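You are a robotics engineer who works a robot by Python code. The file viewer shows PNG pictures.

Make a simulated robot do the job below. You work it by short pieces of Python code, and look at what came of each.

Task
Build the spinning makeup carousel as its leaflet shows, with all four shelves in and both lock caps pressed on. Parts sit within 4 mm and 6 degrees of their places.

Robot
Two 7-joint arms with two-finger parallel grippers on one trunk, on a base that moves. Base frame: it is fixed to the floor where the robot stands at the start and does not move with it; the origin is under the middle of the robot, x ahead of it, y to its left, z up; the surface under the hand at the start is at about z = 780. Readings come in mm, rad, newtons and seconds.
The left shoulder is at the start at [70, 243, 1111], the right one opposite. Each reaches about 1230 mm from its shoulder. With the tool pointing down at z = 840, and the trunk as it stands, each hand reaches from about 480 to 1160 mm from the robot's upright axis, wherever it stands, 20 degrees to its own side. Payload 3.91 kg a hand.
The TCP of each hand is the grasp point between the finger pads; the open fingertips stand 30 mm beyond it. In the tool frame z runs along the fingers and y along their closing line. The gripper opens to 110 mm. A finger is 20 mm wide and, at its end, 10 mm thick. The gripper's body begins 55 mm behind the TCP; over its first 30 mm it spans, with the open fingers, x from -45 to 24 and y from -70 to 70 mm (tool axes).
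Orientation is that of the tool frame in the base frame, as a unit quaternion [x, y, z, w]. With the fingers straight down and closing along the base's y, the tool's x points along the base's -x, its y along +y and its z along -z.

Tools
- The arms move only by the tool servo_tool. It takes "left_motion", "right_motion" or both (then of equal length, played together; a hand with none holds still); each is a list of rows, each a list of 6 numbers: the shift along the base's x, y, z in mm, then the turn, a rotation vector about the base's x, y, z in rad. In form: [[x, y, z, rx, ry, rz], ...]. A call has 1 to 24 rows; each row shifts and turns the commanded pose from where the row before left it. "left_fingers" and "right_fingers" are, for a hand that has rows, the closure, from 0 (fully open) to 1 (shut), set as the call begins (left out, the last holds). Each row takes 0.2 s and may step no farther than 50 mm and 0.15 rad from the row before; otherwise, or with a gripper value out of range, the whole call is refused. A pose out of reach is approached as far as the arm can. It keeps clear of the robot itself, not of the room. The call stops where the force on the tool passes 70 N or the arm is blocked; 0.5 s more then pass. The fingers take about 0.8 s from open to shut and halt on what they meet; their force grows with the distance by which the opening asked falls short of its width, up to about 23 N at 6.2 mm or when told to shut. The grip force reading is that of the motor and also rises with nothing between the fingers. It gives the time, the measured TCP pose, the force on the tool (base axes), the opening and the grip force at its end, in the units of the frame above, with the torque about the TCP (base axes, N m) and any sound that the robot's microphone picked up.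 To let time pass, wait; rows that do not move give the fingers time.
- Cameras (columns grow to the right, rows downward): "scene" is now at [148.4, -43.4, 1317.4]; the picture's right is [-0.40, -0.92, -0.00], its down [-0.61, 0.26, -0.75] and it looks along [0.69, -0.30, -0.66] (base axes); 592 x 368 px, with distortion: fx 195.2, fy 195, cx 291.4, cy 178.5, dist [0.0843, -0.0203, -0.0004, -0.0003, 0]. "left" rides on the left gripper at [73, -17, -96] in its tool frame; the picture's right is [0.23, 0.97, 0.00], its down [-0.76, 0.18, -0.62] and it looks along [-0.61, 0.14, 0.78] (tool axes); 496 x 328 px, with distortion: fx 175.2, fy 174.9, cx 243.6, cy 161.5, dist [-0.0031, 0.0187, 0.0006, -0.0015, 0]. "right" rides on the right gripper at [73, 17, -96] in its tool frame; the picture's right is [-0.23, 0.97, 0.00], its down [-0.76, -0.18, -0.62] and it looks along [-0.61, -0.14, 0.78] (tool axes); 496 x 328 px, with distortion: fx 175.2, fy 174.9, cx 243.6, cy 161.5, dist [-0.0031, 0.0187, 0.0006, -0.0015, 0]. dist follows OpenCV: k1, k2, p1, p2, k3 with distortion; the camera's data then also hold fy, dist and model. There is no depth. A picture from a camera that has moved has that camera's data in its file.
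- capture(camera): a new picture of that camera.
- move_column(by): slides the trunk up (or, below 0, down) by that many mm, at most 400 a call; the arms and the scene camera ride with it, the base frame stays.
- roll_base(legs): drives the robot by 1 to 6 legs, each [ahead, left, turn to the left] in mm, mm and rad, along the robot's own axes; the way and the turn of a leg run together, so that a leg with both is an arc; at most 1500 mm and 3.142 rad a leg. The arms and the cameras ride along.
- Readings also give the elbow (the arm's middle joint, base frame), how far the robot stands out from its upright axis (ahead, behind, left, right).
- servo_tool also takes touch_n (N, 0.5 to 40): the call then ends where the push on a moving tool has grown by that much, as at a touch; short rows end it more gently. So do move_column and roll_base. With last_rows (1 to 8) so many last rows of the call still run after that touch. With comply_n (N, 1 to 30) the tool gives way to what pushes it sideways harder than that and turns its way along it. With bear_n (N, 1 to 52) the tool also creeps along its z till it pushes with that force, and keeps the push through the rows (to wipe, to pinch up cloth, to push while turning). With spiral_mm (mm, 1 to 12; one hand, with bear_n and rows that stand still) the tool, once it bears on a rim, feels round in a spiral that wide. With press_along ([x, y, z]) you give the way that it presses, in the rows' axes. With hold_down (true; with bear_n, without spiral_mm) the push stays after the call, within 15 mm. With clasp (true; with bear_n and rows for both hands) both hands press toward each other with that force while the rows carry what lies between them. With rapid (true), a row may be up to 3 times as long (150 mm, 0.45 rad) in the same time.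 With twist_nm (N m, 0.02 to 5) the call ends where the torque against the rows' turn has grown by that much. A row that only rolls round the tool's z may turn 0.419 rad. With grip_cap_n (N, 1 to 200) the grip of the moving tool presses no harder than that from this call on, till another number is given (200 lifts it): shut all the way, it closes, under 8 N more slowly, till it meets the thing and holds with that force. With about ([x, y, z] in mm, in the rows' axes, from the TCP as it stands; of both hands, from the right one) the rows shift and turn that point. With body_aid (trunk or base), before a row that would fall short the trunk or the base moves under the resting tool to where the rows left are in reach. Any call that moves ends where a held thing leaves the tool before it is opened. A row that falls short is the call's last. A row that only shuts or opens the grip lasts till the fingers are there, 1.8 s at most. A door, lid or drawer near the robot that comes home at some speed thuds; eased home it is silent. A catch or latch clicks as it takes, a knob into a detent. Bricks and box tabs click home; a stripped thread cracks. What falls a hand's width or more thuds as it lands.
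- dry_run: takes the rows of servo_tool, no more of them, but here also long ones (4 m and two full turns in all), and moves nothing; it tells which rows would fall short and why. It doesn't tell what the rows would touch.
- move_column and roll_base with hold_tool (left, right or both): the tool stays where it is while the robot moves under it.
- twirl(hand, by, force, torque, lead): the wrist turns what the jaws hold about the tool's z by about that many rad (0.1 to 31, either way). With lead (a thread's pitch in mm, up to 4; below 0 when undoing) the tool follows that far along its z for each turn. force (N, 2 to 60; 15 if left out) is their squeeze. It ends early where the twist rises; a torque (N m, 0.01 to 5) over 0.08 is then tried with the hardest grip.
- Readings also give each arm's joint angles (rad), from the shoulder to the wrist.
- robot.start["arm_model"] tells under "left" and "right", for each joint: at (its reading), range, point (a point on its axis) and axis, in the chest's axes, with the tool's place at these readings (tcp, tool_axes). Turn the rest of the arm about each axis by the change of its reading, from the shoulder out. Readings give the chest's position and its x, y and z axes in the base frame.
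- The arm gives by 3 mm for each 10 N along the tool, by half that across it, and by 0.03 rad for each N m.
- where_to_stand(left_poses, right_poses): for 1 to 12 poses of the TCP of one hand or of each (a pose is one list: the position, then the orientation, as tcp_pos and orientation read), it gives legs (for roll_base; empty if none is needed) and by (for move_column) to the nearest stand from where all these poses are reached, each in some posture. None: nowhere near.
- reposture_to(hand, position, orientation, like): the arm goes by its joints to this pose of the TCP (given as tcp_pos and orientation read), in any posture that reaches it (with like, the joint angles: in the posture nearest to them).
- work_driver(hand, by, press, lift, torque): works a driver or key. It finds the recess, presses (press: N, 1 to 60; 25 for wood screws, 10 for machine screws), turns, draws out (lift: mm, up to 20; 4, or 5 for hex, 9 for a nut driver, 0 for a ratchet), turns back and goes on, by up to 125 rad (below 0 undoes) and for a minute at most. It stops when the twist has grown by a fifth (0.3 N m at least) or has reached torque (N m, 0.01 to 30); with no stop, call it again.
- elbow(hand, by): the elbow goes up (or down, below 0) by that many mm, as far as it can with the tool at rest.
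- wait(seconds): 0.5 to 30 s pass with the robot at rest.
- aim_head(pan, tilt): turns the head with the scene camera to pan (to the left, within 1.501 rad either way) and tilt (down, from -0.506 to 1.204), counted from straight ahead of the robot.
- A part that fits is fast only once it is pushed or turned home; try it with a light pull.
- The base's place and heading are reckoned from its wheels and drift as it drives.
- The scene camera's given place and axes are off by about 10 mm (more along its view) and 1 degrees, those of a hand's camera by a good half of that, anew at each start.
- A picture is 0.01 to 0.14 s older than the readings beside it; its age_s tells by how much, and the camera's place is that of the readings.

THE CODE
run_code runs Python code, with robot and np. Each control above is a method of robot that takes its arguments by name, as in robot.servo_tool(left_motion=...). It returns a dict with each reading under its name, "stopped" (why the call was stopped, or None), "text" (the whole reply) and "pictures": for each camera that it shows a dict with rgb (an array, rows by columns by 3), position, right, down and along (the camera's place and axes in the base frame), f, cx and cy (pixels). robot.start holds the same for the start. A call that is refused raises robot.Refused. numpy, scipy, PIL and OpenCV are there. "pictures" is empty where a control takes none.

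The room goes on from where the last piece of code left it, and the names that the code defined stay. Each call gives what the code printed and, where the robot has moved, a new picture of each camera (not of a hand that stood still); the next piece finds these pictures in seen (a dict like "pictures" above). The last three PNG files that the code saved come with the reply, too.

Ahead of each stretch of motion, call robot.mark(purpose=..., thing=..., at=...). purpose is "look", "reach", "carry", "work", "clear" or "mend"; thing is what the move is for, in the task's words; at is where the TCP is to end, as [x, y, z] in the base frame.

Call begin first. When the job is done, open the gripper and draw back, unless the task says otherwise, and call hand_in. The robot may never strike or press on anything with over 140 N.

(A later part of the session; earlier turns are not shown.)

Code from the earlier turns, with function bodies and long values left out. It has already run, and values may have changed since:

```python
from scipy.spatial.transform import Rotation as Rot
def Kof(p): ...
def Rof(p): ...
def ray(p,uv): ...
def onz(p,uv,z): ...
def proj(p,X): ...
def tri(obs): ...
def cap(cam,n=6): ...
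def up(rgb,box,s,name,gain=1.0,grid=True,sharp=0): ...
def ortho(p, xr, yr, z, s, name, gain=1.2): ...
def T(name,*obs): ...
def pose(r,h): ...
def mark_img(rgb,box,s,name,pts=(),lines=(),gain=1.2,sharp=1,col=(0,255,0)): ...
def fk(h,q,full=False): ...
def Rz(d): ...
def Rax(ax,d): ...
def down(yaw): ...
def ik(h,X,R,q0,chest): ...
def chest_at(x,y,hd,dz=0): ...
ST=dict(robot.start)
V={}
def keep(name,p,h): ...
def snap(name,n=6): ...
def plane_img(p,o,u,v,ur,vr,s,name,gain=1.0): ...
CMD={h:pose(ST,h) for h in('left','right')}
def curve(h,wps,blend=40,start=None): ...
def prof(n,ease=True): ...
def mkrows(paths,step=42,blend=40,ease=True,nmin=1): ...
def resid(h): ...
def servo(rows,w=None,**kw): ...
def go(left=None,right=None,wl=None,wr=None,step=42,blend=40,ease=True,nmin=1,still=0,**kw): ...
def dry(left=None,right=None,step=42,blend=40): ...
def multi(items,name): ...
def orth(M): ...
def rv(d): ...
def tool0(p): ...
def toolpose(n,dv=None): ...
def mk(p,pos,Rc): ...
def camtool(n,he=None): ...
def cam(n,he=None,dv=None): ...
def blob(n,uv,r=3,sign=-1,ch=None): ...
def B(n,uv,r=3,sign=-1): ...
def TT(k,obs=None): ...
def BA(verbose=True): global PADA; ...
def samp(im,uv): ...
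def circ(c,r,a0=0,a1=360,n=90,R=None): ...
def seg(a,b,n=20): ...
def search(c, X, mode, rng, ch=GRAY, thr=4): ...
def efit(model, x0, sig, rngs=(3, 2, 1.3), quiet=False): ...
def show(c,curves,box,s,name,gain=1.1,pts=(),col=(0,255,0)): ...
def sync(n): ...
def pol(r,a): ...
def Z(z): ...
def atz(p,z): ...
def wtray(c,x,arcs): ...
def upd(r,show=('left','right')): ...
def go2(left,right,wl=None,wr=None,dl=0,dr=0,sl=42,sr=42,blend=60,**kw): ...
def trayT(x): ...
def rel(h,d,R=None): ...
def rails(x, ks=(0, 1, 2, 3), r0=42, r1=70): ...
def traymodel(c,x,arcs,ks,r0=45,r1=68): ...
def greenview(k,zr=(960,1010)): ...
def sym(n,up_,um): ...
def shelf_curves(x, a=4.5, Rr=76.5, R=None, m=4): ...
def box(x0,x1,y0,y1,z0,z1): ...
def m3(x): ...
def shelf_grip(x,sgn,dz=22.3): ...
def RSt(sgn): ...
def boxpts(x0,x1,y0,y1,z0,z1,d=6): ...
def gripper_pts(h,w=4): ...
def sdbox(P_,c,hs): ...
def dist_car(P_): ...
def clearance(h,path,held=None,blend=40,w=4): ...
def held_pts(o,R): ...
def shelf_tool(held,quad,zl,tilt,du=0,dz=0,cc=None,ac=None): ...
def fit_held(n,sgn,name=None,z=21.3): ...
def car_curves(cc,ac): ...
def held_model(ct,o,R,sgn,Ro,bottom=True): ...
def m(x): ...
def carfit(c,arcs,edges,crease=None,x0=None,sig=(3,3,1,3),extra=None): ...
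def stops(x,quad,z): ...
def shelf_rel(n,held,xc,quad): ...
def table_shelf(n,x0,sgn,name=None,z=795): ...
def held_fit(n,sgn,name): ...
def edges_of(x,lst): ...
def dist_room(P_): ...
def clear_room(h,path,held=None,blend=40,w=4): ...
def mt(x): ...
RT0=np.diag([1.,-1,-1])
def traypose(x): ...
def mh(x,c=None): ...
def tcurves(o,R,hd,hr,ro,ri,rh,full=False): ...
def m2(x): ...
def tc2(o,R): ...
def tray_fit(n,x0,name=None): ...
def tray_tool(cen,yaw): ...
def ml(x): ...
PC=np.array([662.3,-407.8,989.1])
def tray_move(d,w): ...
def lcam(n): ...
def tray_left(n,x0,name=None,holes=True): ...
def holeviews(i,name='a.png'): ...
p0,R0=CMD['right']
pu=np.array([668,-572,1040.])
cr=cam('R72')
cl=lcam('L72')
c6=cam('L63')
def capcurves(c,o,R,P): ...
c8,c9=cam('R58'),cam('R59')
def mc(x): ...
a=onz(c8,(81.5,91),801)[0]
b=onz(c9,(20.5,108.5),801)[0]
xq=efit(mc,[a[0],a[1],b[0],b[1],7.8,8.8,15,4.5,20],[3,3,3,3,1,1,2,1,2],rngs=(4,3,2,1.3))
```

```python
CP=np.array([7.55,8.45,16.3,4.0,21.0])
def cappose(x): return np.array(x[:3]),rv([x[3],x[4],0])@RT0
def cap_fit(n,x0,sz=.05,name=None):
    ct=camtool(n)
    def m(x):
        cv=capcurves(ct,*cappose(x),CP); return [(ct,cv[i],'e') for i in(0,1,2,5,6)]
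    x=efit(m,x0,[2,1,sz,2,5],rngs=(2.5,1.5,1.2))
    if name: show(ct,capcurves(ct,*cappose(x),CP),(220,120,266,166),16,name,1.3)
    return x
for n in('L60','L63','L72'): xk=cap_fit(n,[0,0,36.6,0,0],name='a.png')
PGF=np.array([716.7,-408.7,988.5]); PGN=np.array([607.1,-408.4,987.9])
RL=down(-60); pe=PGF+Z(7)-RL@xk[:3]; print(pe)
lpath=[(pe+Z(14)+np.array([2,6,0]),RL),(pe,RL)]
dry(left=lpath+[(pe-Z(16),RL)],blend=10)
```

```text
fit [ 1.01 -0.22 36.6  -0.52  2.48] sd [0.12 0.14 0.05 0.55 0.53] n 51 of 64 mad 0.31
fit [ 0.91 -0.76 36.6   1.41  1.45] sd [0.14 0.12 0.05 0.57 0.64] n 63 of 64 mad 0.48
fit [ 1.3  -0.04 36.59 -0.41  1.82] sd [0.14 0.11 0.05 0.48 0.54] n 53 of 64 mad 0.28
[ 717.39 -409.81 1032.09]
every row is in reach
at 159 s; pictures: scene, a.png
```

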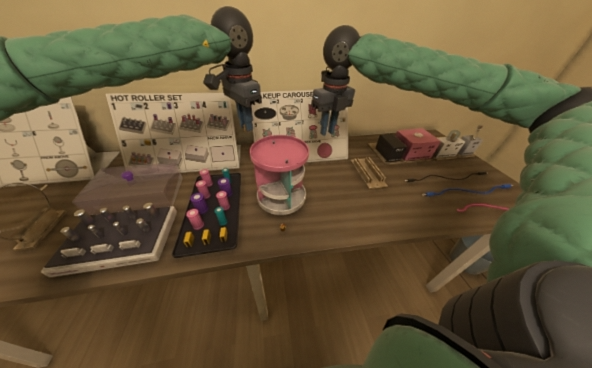

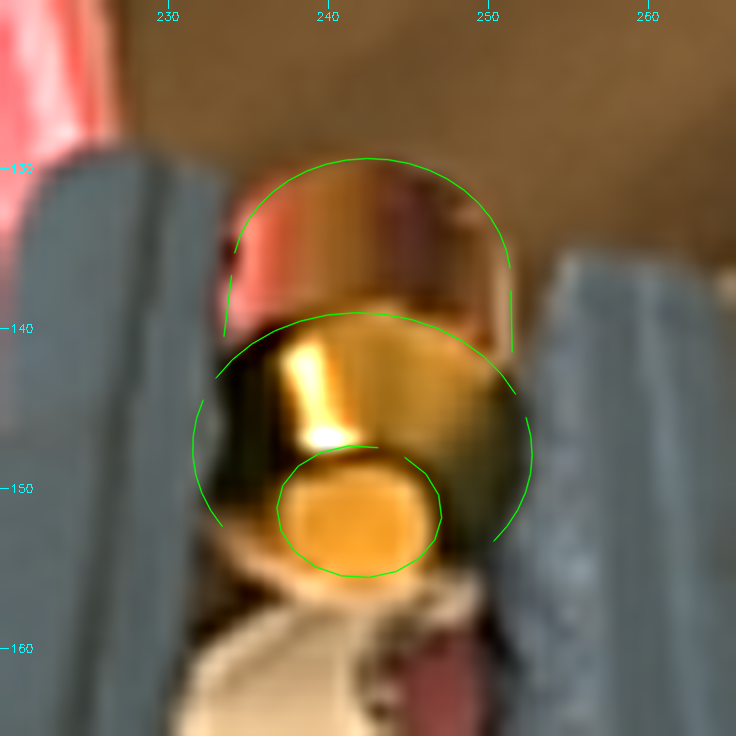

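```python
xk=np.array([1.1,-0.2,36.6,-0.3,2.0]); pe=PGF+Z(9)-RL@xk[:3]
lpath=[(pe+Z(12)+np.array([2,8,0]),RL),(pe,RL)]
robot.mark(purpose='carry',thing='first lock cap',at=[float(v) for v in pe-Z(17)])
go(left=lpath,step=22,blend=10)
snap('L73',10); snap('R73',10); snap('S73',10)
def rcam(n):
    c=dict(cam('R72')); c['rgb']=V[n]['rgb']; return c
cl=cam('L73'); cr=rcam('R73'); t,R=toolpose('L73'); ok_,Rk=cappose(xk); ow=t+R@ok_; print(ow,ow-PGF)
pegc=lambda p:[circ(p,2.4,0,360,24),circ(p-Z(8),3.35,0,360,24)]
show(cl,capcurves(cl,ow,R@Rk,CP)+pegc(PGF),(215,105,270,165),15,'a.png',1.3)
show(cr,capcurves(cr,ow,R@Rk,CP)+pegc(PGF),(0,80,64,130),15,'b.png',1.3)
multi([('L73',(215,105,270,165),11,1.3),('R73',(0,75,64,135),11,1.3)],'c.png')
```

```text
t 160.6 left [ 716.7 -410.7 1034.4] ypr [-59.84   0.11   0.2 ] F [-0.2, -0.8, 0.3] M [-0.06, -0.02, -0.05] w 16.1 g 23.2 q [ 1.7   0.14 -1.48  1.67 -1.44  1.67 -2.64]
   resid left [-0.72 -1.15  0.3 ] [ 0.2  -0.11  0.16]
L73 cam in tool [ 72.58 -17.17 -95.92]
R73 cam in tool [ 75.79  16.99 -97.04]
[ 716.19 -409.93  997.79] [-0.51 -1.23  9.29]
at 161 s; pictures: scene, left, a.png, b.png, c.png
```

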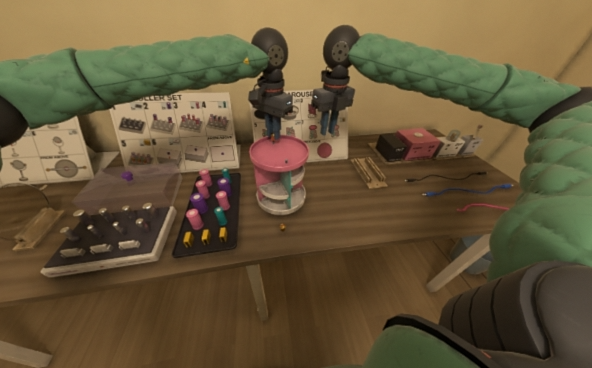

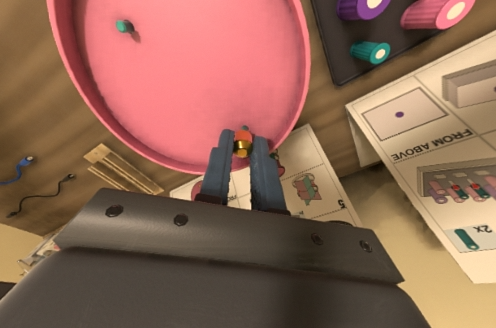

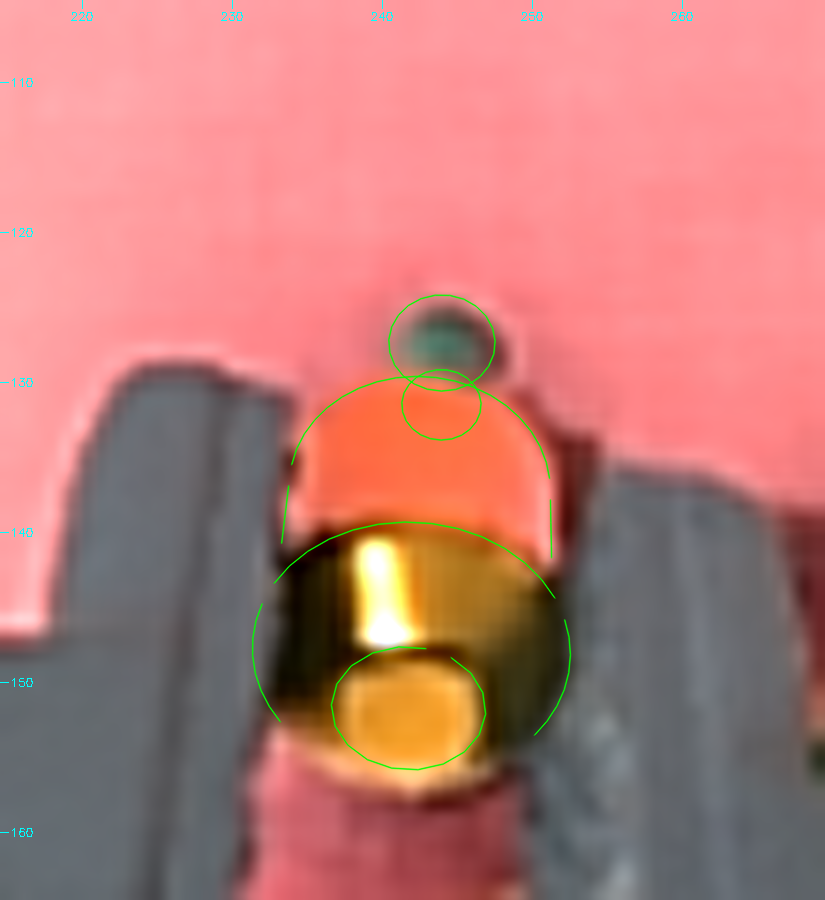

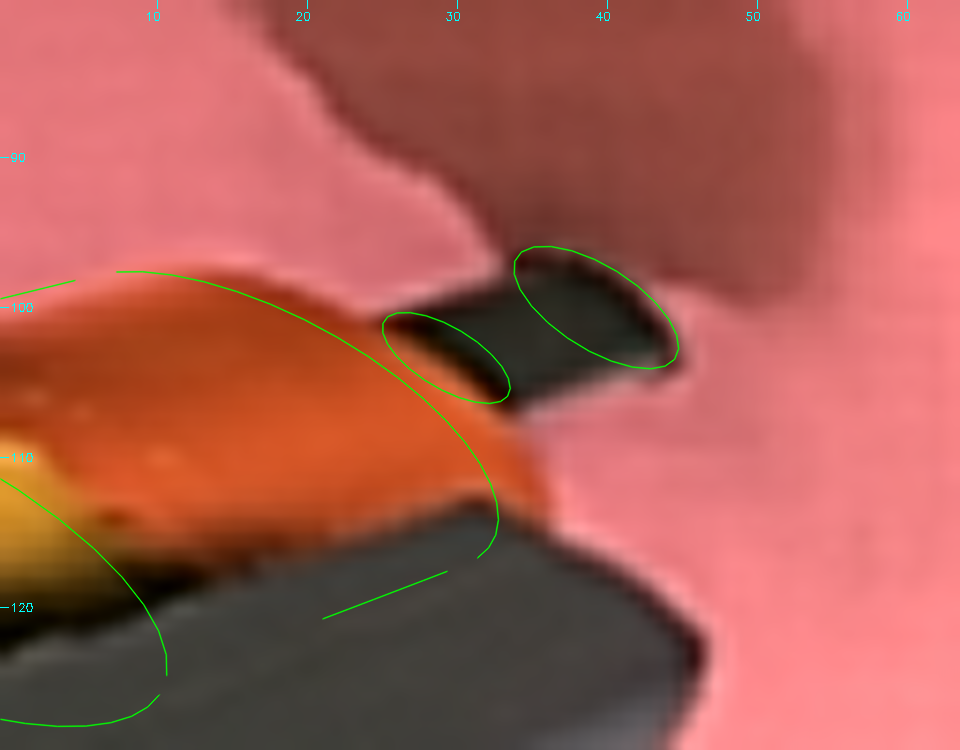

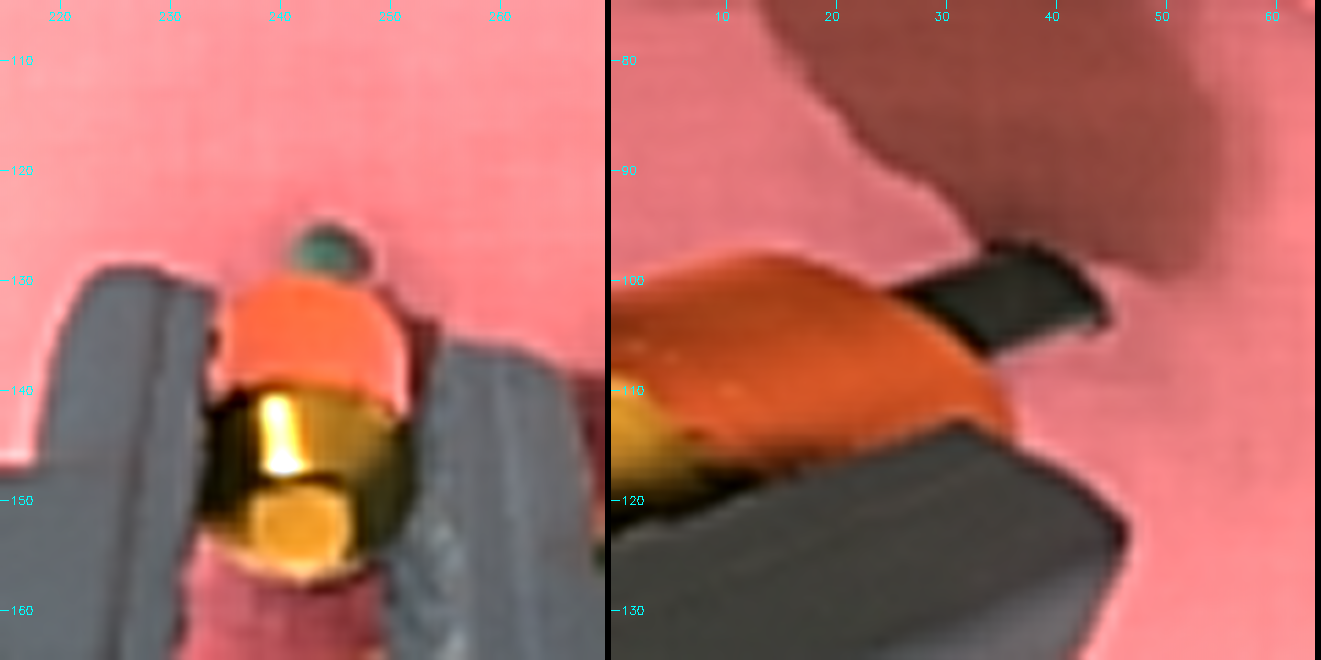

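```python
def shift(c,d):
    c=dict(c); c['position']=np.array(c['position'])+d; return c
def cap_stereo(i,peg,other,xk,rarc=(-35,80),pegvis=True,names=('a.png','b.png'),rbox=(0,80,64,130),sides=(1,)):
    cl=cam('L%d'%i); cr=rcam('R%d'%i); t,R=toolpose('L%d'%i)
    azl=np.degrees(np.arctan2(*(np.array(cl['position'])-peg)[[1,0]])); azr=np.degrees(np.arctan2(*(np.array(cr['position'])-peg)[[1,0]]))
    azo=np.degrees(np.arctan2(*(np.array(cl['position'])-other)[[1,0]]))
    def m(x):
        c=shift(cl,x[:3]); ok_,Rk=cappose(x[3:8]); o=t+x[:3]+R@ok_; Rw=R@Rk
        cv=capcurves(c,o,Rw,CP); Rl=Rot.align_vectors([Rw[:,2]],[[0,0,1]])[0].as_matrix()
        out=[(c,cv[k],'e') for k in(0,5,6)]+[(c,circ(other-Z(8),3.3,azo-80,azo+80,12),'e'),(c,circ(other-Z(.8),3.0,azo+100,azo+260,12),'e')]
        if pegvis: out.append((c,circ(peg-Z(8),3.3,azl-80,azl+80,14),'e'))
        out+=[(cr,circ(o,CP[0],azr+rarc[0],azr+rarc[1],24,Rl),'e')]+[(cr,o+seg(pol(CP[0],azr+s*86)+Z(1),pol(CP[0],azr+s*86)+Z(8),8)@Rl.T,'e') for s in sides]
        return out
    x=efit(m,np.r_[0,0,0,xk],[1.5,1.5,1.5,1,.4,1.5,1,3],rngs=(3,2,1.3,1.2))
    M=m(x)
    if names:
        show(shift(cl,x[:3]),[k[1] for k in M if k[0] is not cr],(215,105,270,165),12,names[0],1.3); show(cr,[k[1] for k in M if k[0] is cr],rbox,12,names[1],1.3)
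    off=t+x[:3]+R@x[3:6]-peg; print('cap bottom - peg top',off)
    return off,x
off,xs=cap_stereo(73,PGF,PGN,xk)
show(shift(cam('L73'),xs[:3]),pegc(PGN),(105,10,145,45),16,'c.png',1.3);
```

```text
fit [-1.3   0.45  0.37  0.09 -0.1  38.89  0.69  2.08] sd [0.08 0.11 0.21 0.13 0.11 0.19 0.53 0.55] n 108 of 122 mad 0.27
cap bottom - peg top [-1.21 -1.58  7.36]
at 161 s; pictures: a.png, b.png, c.png
```

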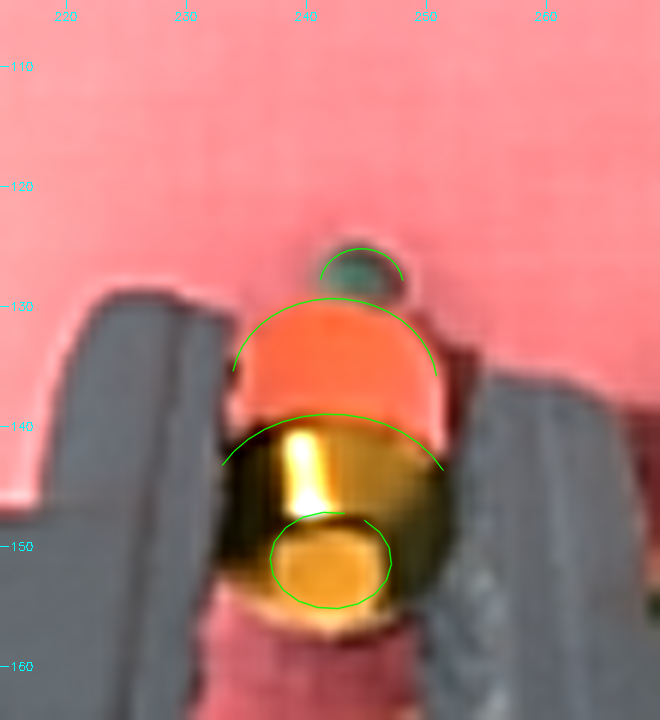

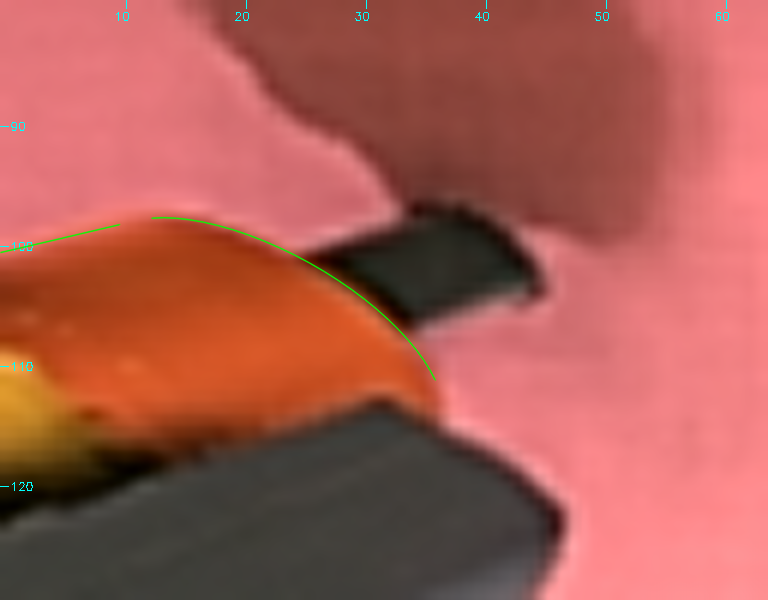

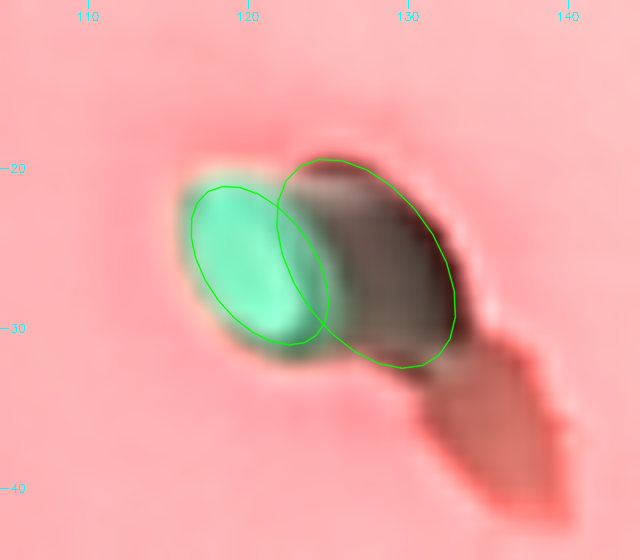

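```python
xk=xs[3:8]
def cap_move(d,wt=(0,0,0)):
    p,R=CMD['left']; o=p+R@xk[:3]; R2=R@rv(wt); return o+np.array(d)-R2@xk[:3],R2
go(left=[cap_move([1.2,1.55,-6.0],(0,-1.5,0))],step=3.4,ease=False)
snap('L74',10); snap('R74',10)
off,xs=cap_stereo(74,PGF,PGN,xk,pegvis=False)
```

```text
t 161.5 left [ 717.9 -408.7 1027.8] ypr [-59.85  -1.21   0.43] F [-0.3, -0.4, -0.8] M [-0.02, 0.0, -0.01] w 16.1 g 23.2 q [ 1.69  0.16 -1.48  1.69 -1.46  1.65 -2.64]
   resid left [-0.21 -1.58 -0.29] [ 0.47 -0.22  0.16]
L74 cam in tool [ 73.18 -17.09 -98.09]
R74 cam in tool [ 75.79  17.09 -97.04]
fit [-0.86  0.71 -0.82  0.14  0.06 38.42  0.34  1.34] sd [0.07 0.11 0.17 0.11 0.11 0.16 0.48 0.5 ] n 97 of 108 mad 0.17
cap bottom - peg top [1.01 0.4  1.15]
at 162 s; pictures: scene, left, a.png, b.png
```

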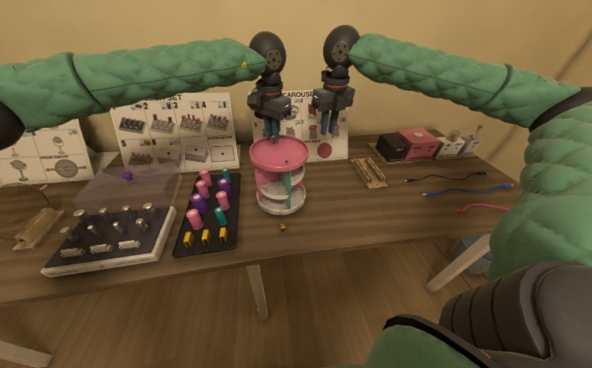

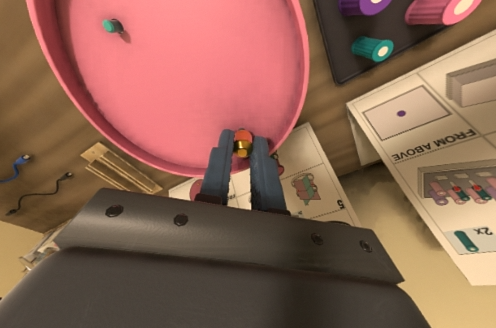

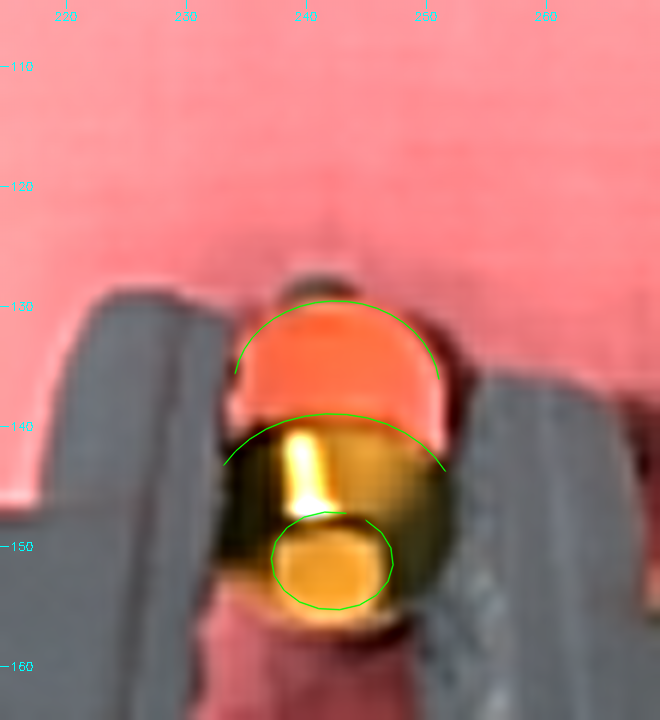

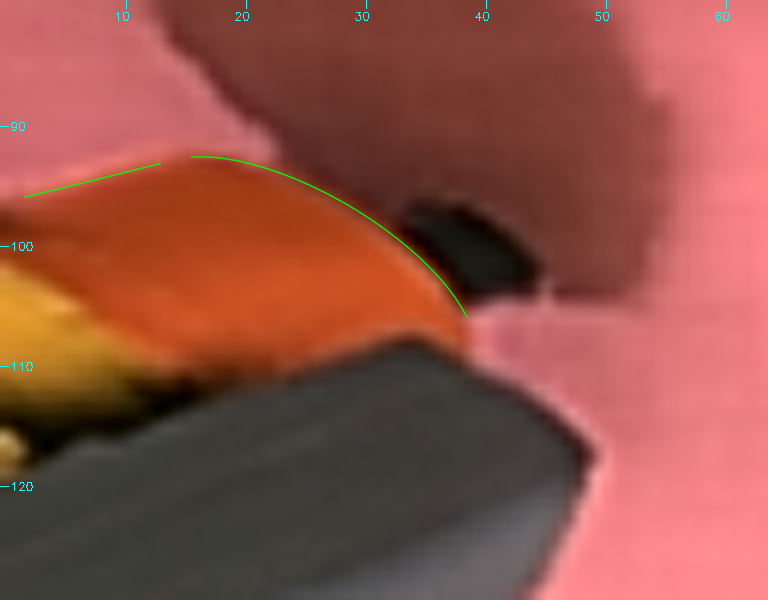

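```python
xk=xs[3:8]
r=servo({'left':[[-0.9,-0.4,-0.3,0,0,0],[0,0,-1,0,0,0],[0,0,-1.2,0,0,0],[0,0,-1.2,0,0,0]]},touch_n=4)
snap('L75',10); snap('R75',10)
off,xs=cap_stereo(75,PGF,PGN,xk,pegvis=False)
```

```text
t 163.0 left [ 718.3 -408.4 1025.8] ypr [-59.75  -1.31   0.49] F [0.2, 0.1, -0.7] M [0.0, 0.05, 0.04] w 16.1 g 23.1 q [ 1.69  0.16 -1.48  1.69 -1.47  1.64 -2.64]
   resid left [ 1.09 -0.88  1.41] [ 0.41 -0.32  0.26]
L75 cam in tool [ 73.37 -17.98 -96.75]
R75 cam in tool [ 75.79  17.09 -97.04]
fit [-2.31  0.53 -1.25 -0.04  0.12 38.63  0.17  1.04] sd [0.07 0.12 0.2  0.11 0.11 0.18 0.46 0.51] n 98 of 108 mad 0.26
cap bottom - peg top [-0.4   0.22 -2.22]
at 163 s; pictures: scene, left, a.png, b.png
```

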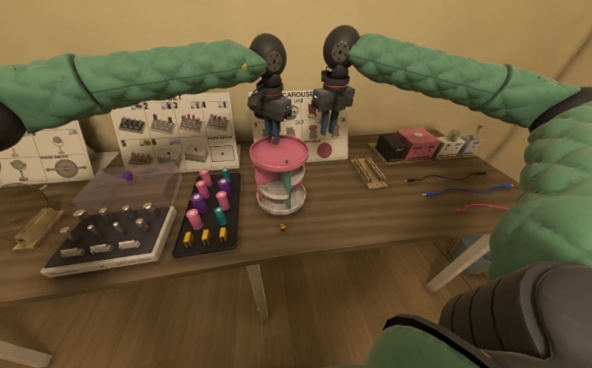

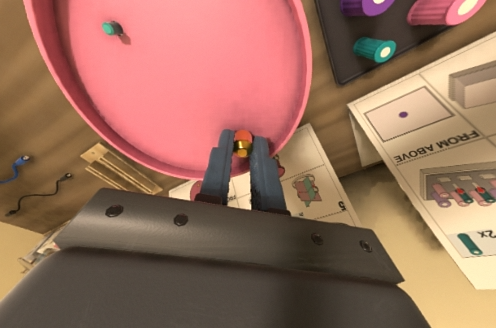

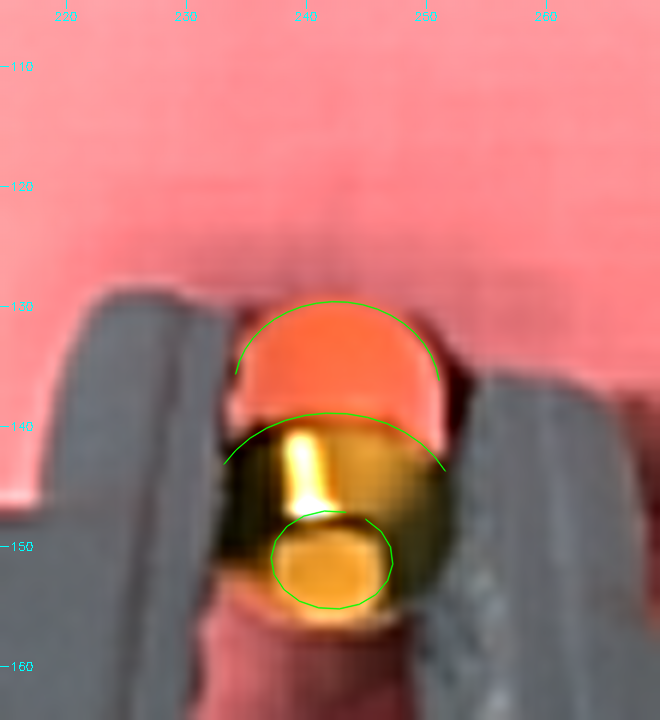

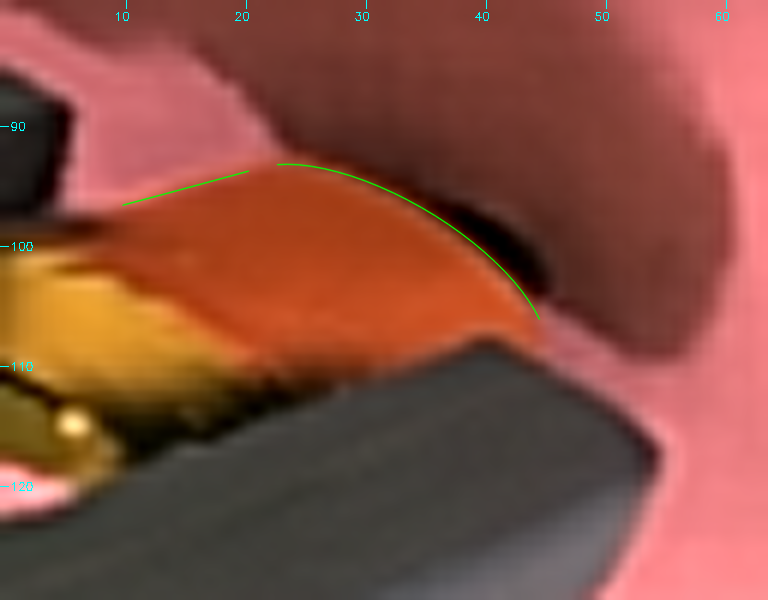

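```python
robot.mark(purpose='work',thing='first lock cap',at=[717.,-408.,1019.])
r=servo({'left':[[0,0,-1.2,0,0,0]]*9},touch_n=12)
print(r['text'][:900])
snap('L76',10); snap('R76',10)
multi([('L76',(215,105,270,165),9,1.3),('R76',(0,70,80,130),9,1.3)],'c.png')
d=V['R76']['rgb'].astype(float)-V['R72']['rgb']; up(np.clip(128+d*2,0,255).astype(np.uint8),(0,30,220,220),4,'a.png',1.0);
```

```text
STOPPED: stopped in row 9 (left hand): the force on the tool changed by as much as was asked; the commanded pose now lies on the row's line, as far along as the tool got
{'heard': 'snap'}
t 165.3 left [ 718.4 -409.1 1019.7] ypr [-59.85  -1.26   0.33] F [0.7, 0.3, 0.1] M [0.0, 0.04, 0.0] w 16.1 g 23.2 q [ 1.68  0.16 -1.49  1.7  -1.47  1.64 -2.64]
   resid left [ 1.19 -1.58  6.11] [ 0.37 -0.17  0.16]
t: 165.3
left_tcp_pos: [718.4, -409.1, 1019.7]
left_orientation: [0.499, 0.867, -0.003, 0.011]
left_force: [0.7, 0.3, 0.1]
left_moment: [0.0, 0.04, 0.0]
left_gripper_width: 16.1
left_grip_force: 23.2
left_joint angles: [1.684, 0.157, -1.485, 1.695, -1.473, 1.641, -2.639]
left_elbow: [654.7, 95.2, 1167.1]
right_tcp_pos: [667.6, -573.4, 1038.9]
right_orientation: [1.0, 0.012, 0.0, -0.01]
right_force: [0.3, -0.5, -0.2]
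right_moment: [0.0, -0.01, -0.02]
right_gripper_width: 18.1
right_grip_force: 0.0
right_joint angles: [1.677, 1.236, -1.414, 2.129, 1.742, -1.752, -2.25]
right_elbow: [330.3, -934.2, 1135.3]
left joints allow a turn about the tool's z of: [0.349, -6.283]
trunk travel left (down, up): [-550.0, 390.0]
robot x, y, heading: [44.8, -196.1, -0.0]
stands out: [728.0, 270.0, 351.0, 832.0]
chest position: [60.9, -199.1, 1104.6]
chest axes: [[1.0, 0.0005, -0.0093], [-0.0004, 1.0, 0.004
L76 cam in tool [ 73.21 -17.58 -95.44]
R76 cam in tool [ 75.69  17.08 -97.04]
at 165 s; pictures: scene, left, c.png, a.png
```

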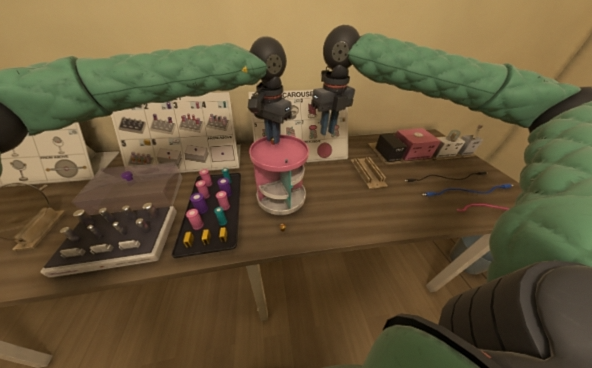

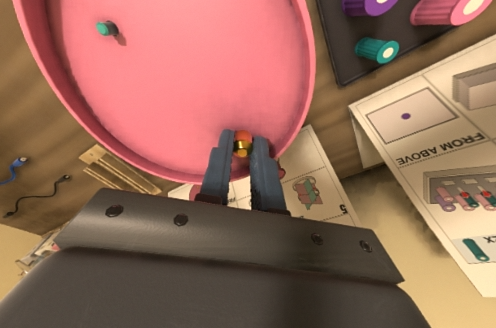

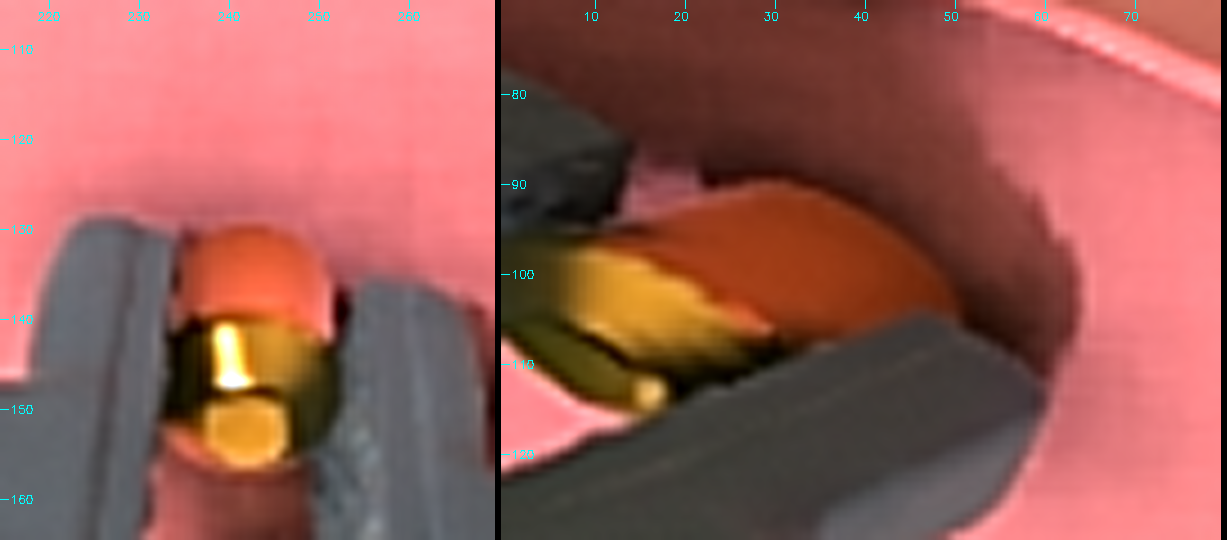

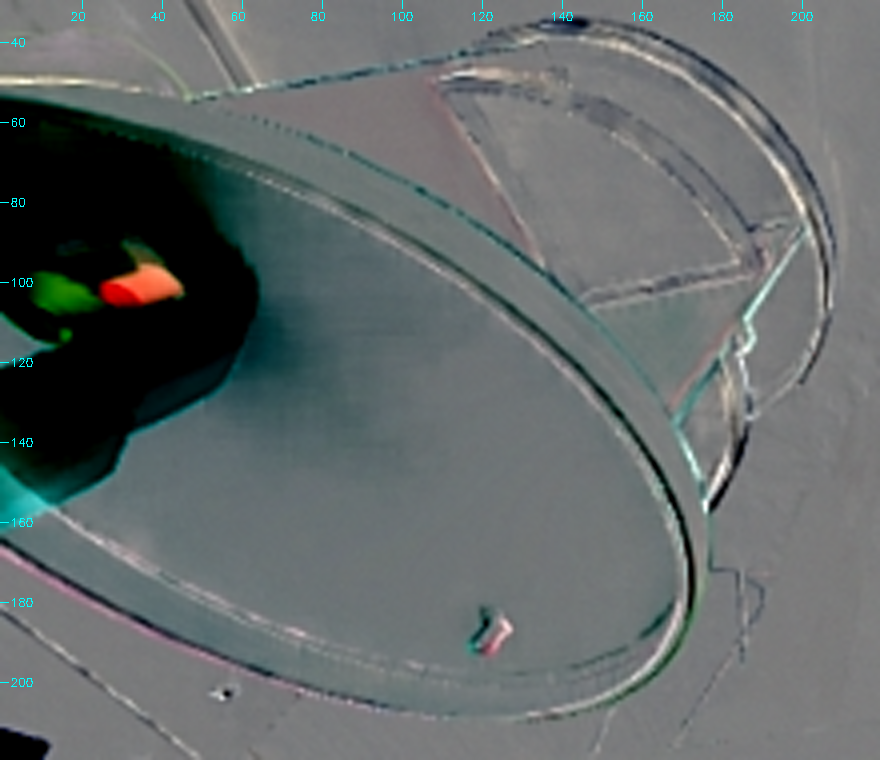

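```python
r=servo({'left':[[0,0,0.9,0,0,0]]*2+[[0]*6]*3})
snap('L77',8); snap('R77',8)
d=V['R77']['rgb'].astype(float)-V['R76']['rgb']; up(np.clip(128+d*2,0,255).astype(np.uint8),(0,30,220,220),4,'a.png',1.0);
multi([('R76',(0,45,90,130),6,1.3),('R77',(0,45,90,130),6,1.3)],'c.png')
```

```text
{'left_mean force': [-0.96, 0.2, -3.5], 'right_mean force': [0.24, -0.11, -0.22]}
t 166.3 left [ 716.2 -409.8 1020.3] ypr [-59.85  -1.06   0.22] F [-2.3, -0.5, -4.9] M [-0.03, 0.11, -0.03] w 16.1 g 23.7 q [ 1.68  0.16 -1.48  1.7  -1.47  1.64 -2.64]
   resid left [-2.2 -0.7 -1.2] [ 0.11  0.2  -0.  ]
L77 cam in tool [ 73.22 -15.86 -96.44]
R77 cam in tool [ 75.69  17.08 -97.04]
at 166 s; pictures: scene, a.png, c.png
```

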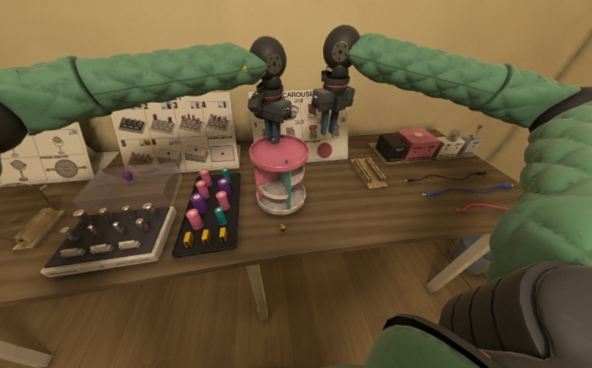

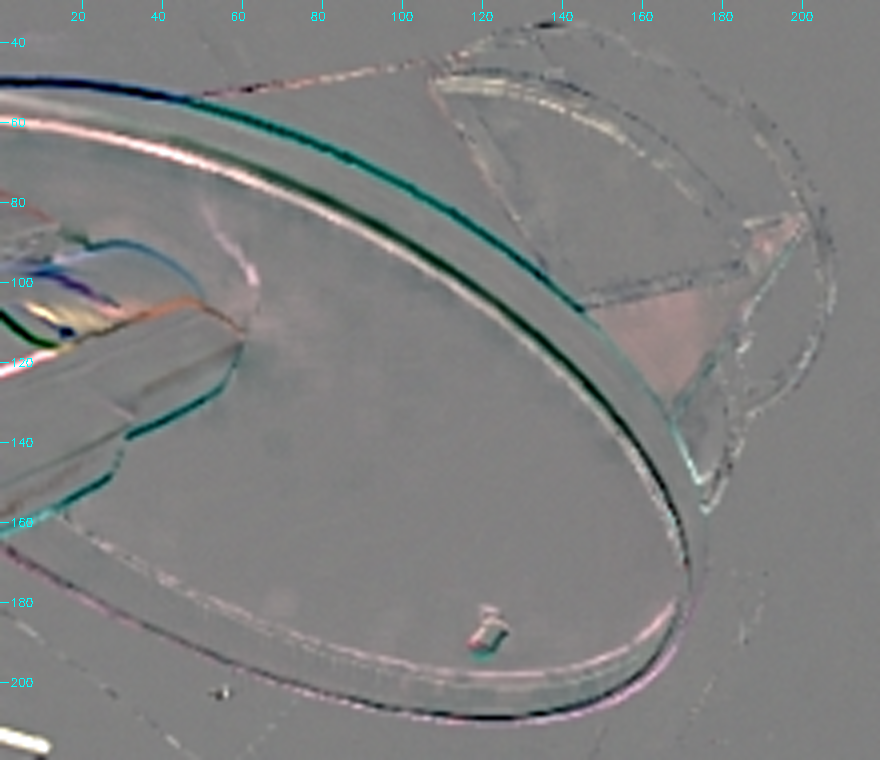

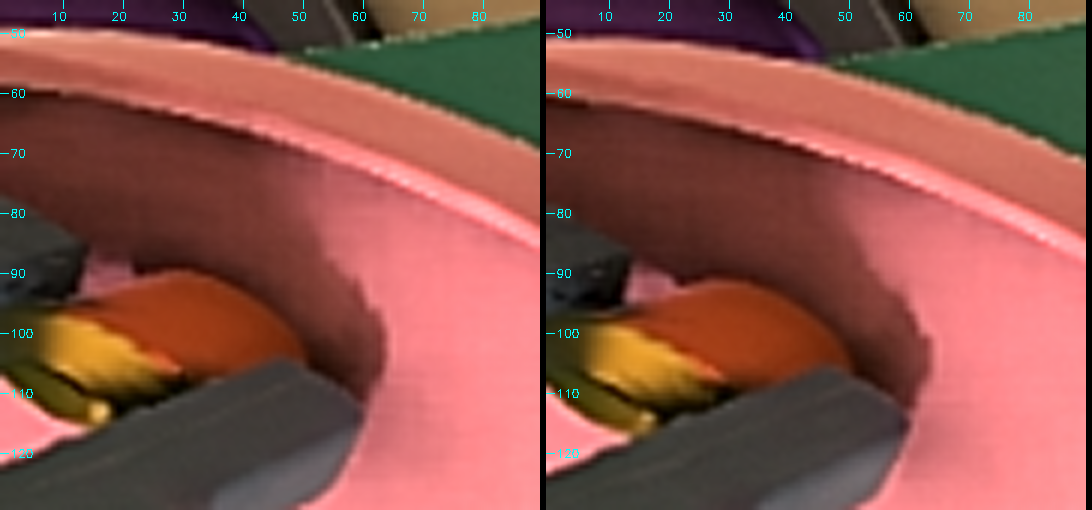

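```python
def dist_car(P_):
    Q=P_-atz(PC,0); r_=np.hypot(Q[:,0],Q[:,1])
    d1=np.hypot(np.maximum(r_-88.5,0),np.maximum(Q[:,2]-992,0))
    Q=P_-PGF; d2=np.hypot(np.maximum(np.hypot(Q[:,0],Q[:,1])-8.5,0),np.maximum(Q[:,2]-13,0))
    return np.minimum(d1,d2)
cl=cam('L72'); uv=proj(cl,[[535,-366,801]])[0]; print(uv); uvb=(124.0,11.0)
up(cl['rgb'],(108,0,142,26),20,'a.png',1.3)
K2=np.array([534.5,-366,780.5]); azk=np.degrees(np.arctan2(*(K2-PC)[[1,0]])); print(azk)
LEAN=11
def Rlean(yaw): return down(yaw)@rv([0,-LEAN,0])
Rg=Rlean(azk-180); print(Rg[:,2])
pg=K2+Z(16.3)-22*Rg[:,2]; print(pg)
p0=CMD['left'][0]
lpath=[(p0+Z(36),None),(np.array([535,-345,1050.]),Rg),(pg-Rg[:,2]*110,Rg),(pg-Rg[:,2]*45,Rg)]
clearance('left',lpath+[(pg,Rg)],None,blend=50,w=36); dry(left=lpath+[(pg,Rg)],blend=50)
at,L=curve('left',lpath+[(pg,Rg)],50); G=gripper_pts('left',36)
print([(round(s,2),round(float(dist_car(G['fing']@at(s)[1].T+at(s)[0]).min()),1)) for s in np.linspace(0,1,21).tolist()])
cs=cam('S73')
for uv in[(176,256),(239,249),(240,174),(224,232),(222,212)]: print(onz(cs,uv,785)[0].round())
```

```text
[120.91  11.62]
161.88844819151223
[ 0.18 -0.06 -0.98]
[ 530.51 -364.7   818.4 ]
{'body': (38.9, 1.0), 'bulge': (17.5, 1.0), 'cam': (117.2, 0.0), 'fing': (0.0, 0.0), 'wrist': (26.6, 1.0)}
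every row is in reach
[(0.0, 0.0), (0.05, 12.1), (0.1, 22.7), (0.15, 25.8), (0.2, 30.1), (0.25, 29.2), (0.3, 28.3), (0.35, 27.5), (0.4, 27.0), (0.45, 28.9), (0.5, 32.4), (0.55, 35.8), (0.6, 41.8), (0.65, 45.8), (0.7, 49.3), (0.75, 51.5), (0.8, 51.5), (0.85, 48.2), (0.9, 43.6), (0.95, 38.9), (1.0, 34.2)]
[568. -68. 785.]
[ 518. -226.  785.]
[ 848. -300.  785.]
[ 592. -196.  785.]
[ 673. -202.  785.]
at 166 s; pictures: scene, a.png
```

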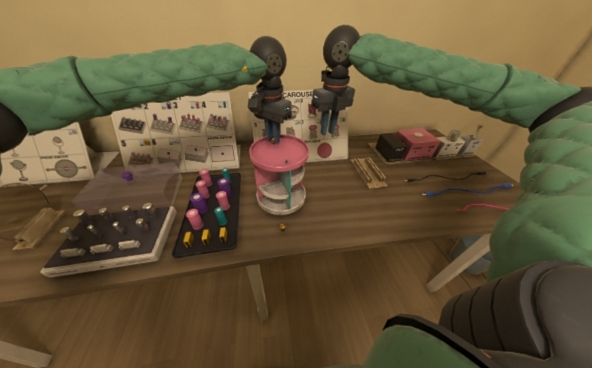

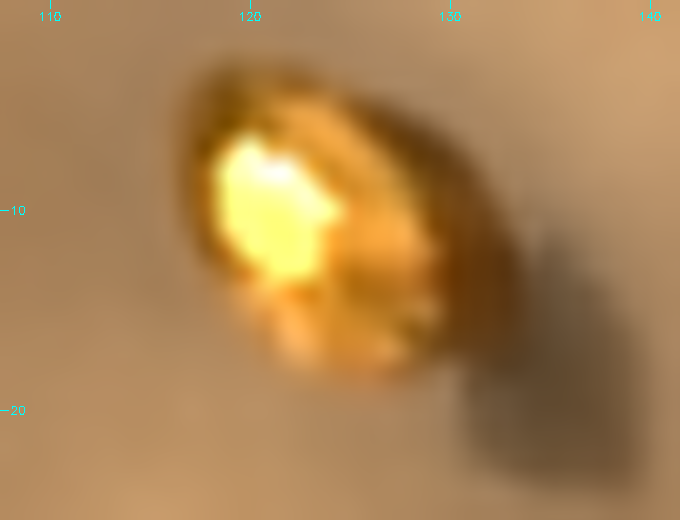

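```python
robot.mark(purpose='clear',thing='first lock cap',at=[float(v) for v in p0+Z(30)])
servo({'left':[[0,0,-1.6,0,0,0],[0]*6]},{'left':25})
go(left=[(p0+Z(26),None)],step=15)
snap('R78',8)
robot.mark(purpose='reach',thing='second lock cap',at=[float(v) for v in pg])
lpath=[(np.array([533,-348,1055.]),Rg),(pg-Rg[:,2]*110,Rg),(pg-Rg[:,2]*45,Rg)]
go(left=lpath,wl=36,blend=50,step=38)
snap('L79',10); snap('R79',10)
cl=cam('L79'); show(cl,capcurves(cl,K2,np.eye(3),CP),(215,85,275,145),14,'a.png',1.3)
up(V['R79']['rgb'],(0,30,220,220),5,'b.png',1.1)
```

```text
t 167.3 left [ 717.4 -408.  1020.3] ypr [-59.75  -1.36   0.39] F [0.1, 0.2, -0.6] M [-0.02, 0.02, 0.01] w 25.1 g 0.1 q [ 1.68  0.16 -1.48  1.7  -1.48  1.64 -2.64]
   resid left [-1.   1.1  0.4] [-0.06 -0.1   0.1 ]
t 168.2 left [ 717.1 -408.2 1047.7] ypr [-59.75  -1.36   0.39] F [-0.1, 0.5, -0.2] M [-0.03, 0.0, 0.03] w 25.1 g 0.0 q [ 1.71  0.15 -1.46  1.68 -1.45  1.66 -2.64]
   resid left [-1.3  0.9  0.2] [-0.06 -0.1   0.1 ]
R78 cam in tool [ 75.79  17.09 -96.94]
t 171.2 left [ 520.9 -361.1  864.1] ypr [-18.07 -11.1    0.37] F [0.4, -0.1, 0.0] M [-0.01, 0.0, -0.01] w 36.4 g 0.0 q [ 1.6   0.2  -1.7   2.21 -1.83  1.49 -1.42]
   resid left [-1.45  0.93  1.53] [ 0.32 -0.21  0.11]
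L79 cam in tool [ 72.77 -17.59 -96.63]
R79 cam in tool [ 75.89  17.09 -97.14]
at 171 s; pictures: scene, left, a.png, b.png
```

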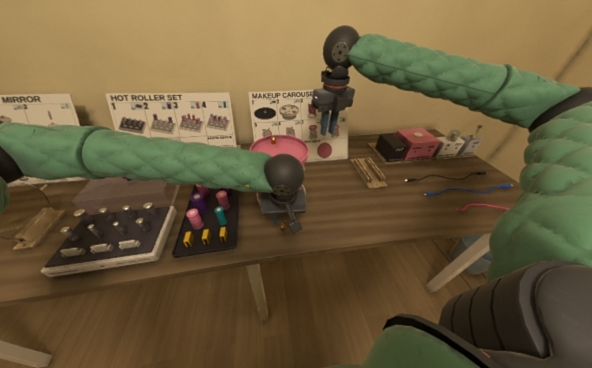

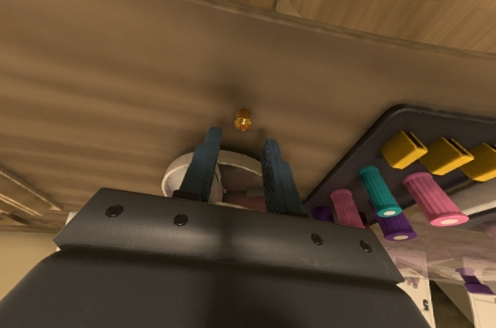

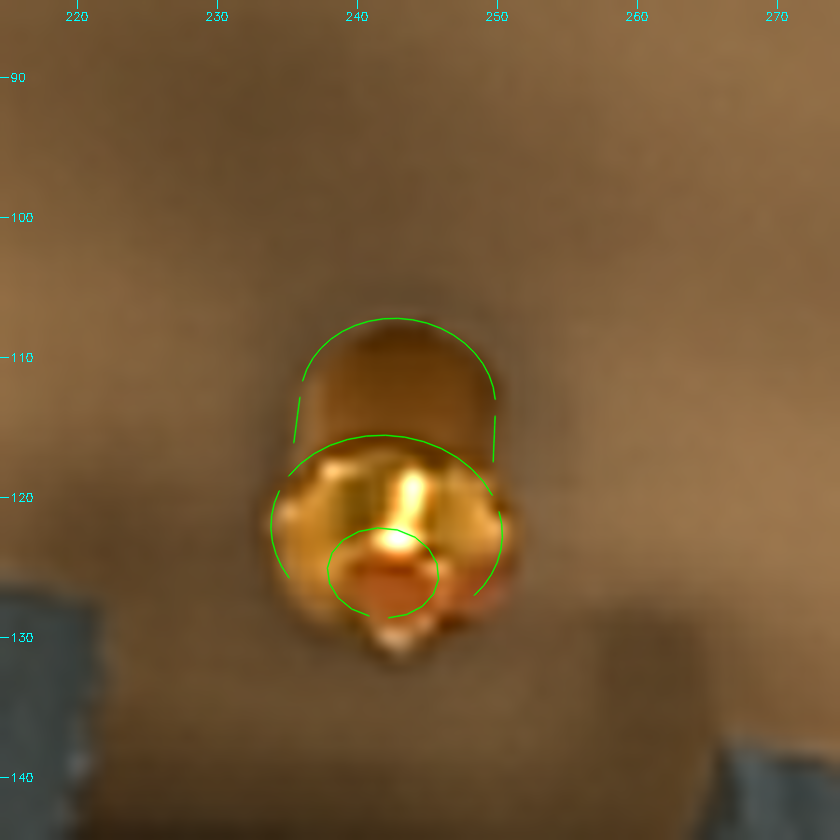

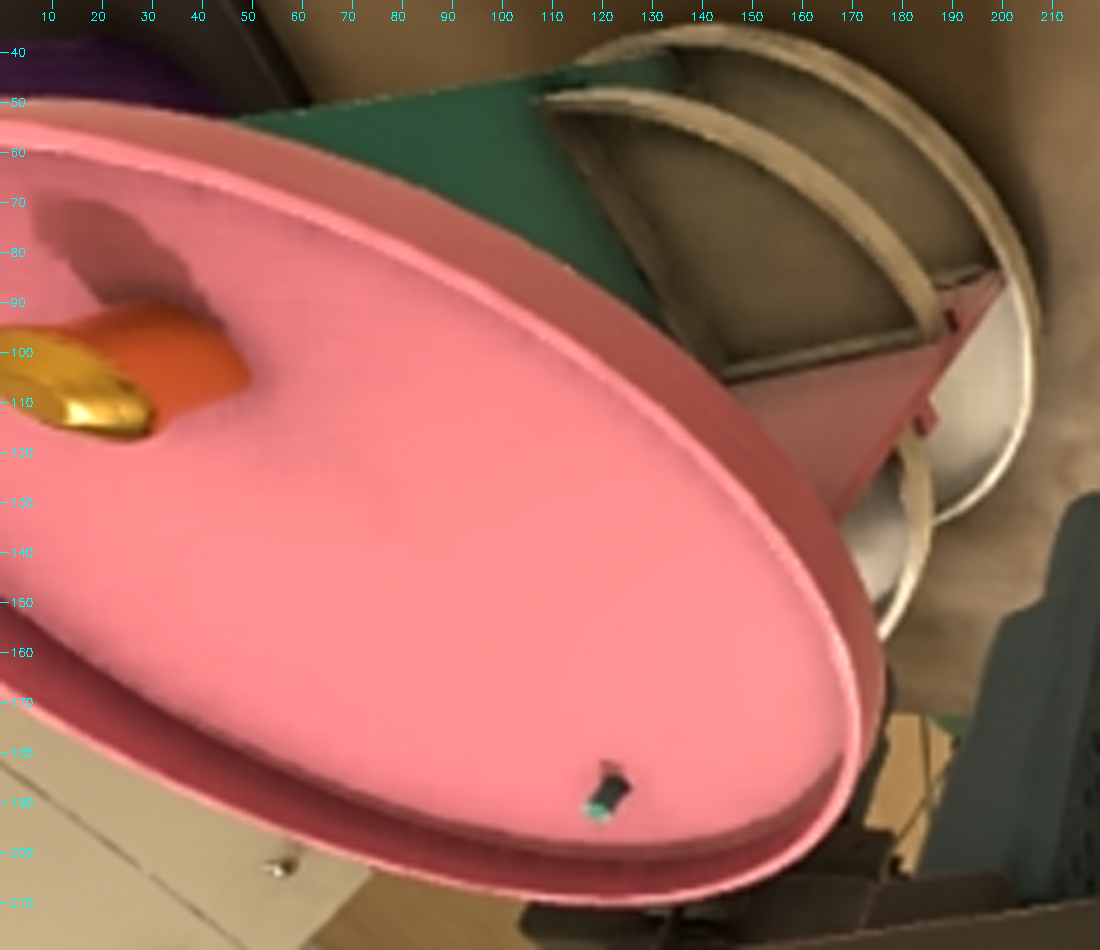

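```python
uv=proj(cl,[K2+Z(8)])[0]+np.array([0.7,0.7]); K2b=atz(onz(cl,uv,K2[2]+8)[0],K2[2]); print(K2b)
pg=K2b+Z(16.3)-21.5*Rg[:,2]; d=pg-toolpose('L79')[0]; p1=CMD['left'][0]+d
r=go(left=[(p1,Rg)],wl=28,step=17)
if not r['stopped'] and abs(ST['left_force'][2])<4:
    servo({'left':[[0]*6]*2},{'left':0})
    snap('L80',10); t,R=toolpose('L80'); print(t, R.T@(K2b-t))
    xk=cap_fit('L80',np.r_[R.T@(K2b-t),0,11],name='a.png')
```

```text
[ 535.42 -365.34  780.5 ]
t 172.3 left [ 532.9 -364.7  817. ] ypr [-18.06 -11.     0.24] F [-0.2, 0.5, 0.5] M [-0.01, 0.0, 0.02] w 28.2 g 0.0 q [ 1.55  0.2  -1.76  2.17 -1.9   1.45 -1.44]
   resid left [-0.07  0.01  0.99] [ 0.22 -0.08  0.1 ]
{'left_mean force': [-0.11, -0.1, 0.08], 'right_mean force': [0.04, 0.12, 0.07]}
t 173.2 left [ 533.3 -364.6  817.3] ypr [-18.07 -10.87   0.33] F [0.1, -0.2, -0.9] M [0.02, 0.0, -0.02] w 15.9 g 22.9 q [ 1.55  0.2  -1.76  2.17 -1.9   1.45 -1.44]
   resid left [0.33 0.11 1.29] [0.35 0.02 0.11]
L80 cam in tool [ 72.23 -15.22 -95.83]
[ 533.96 -363.9   817.31] [ 5.17 -1.07 36.49]
fit [ 6.35 -0.04 36.48  0.11 15.84] sd [0.14 0.09 0.05 0.46 0.73] n 62 of 64 mad 0.33
at 173 s; pictures: scene, left, a.png
```

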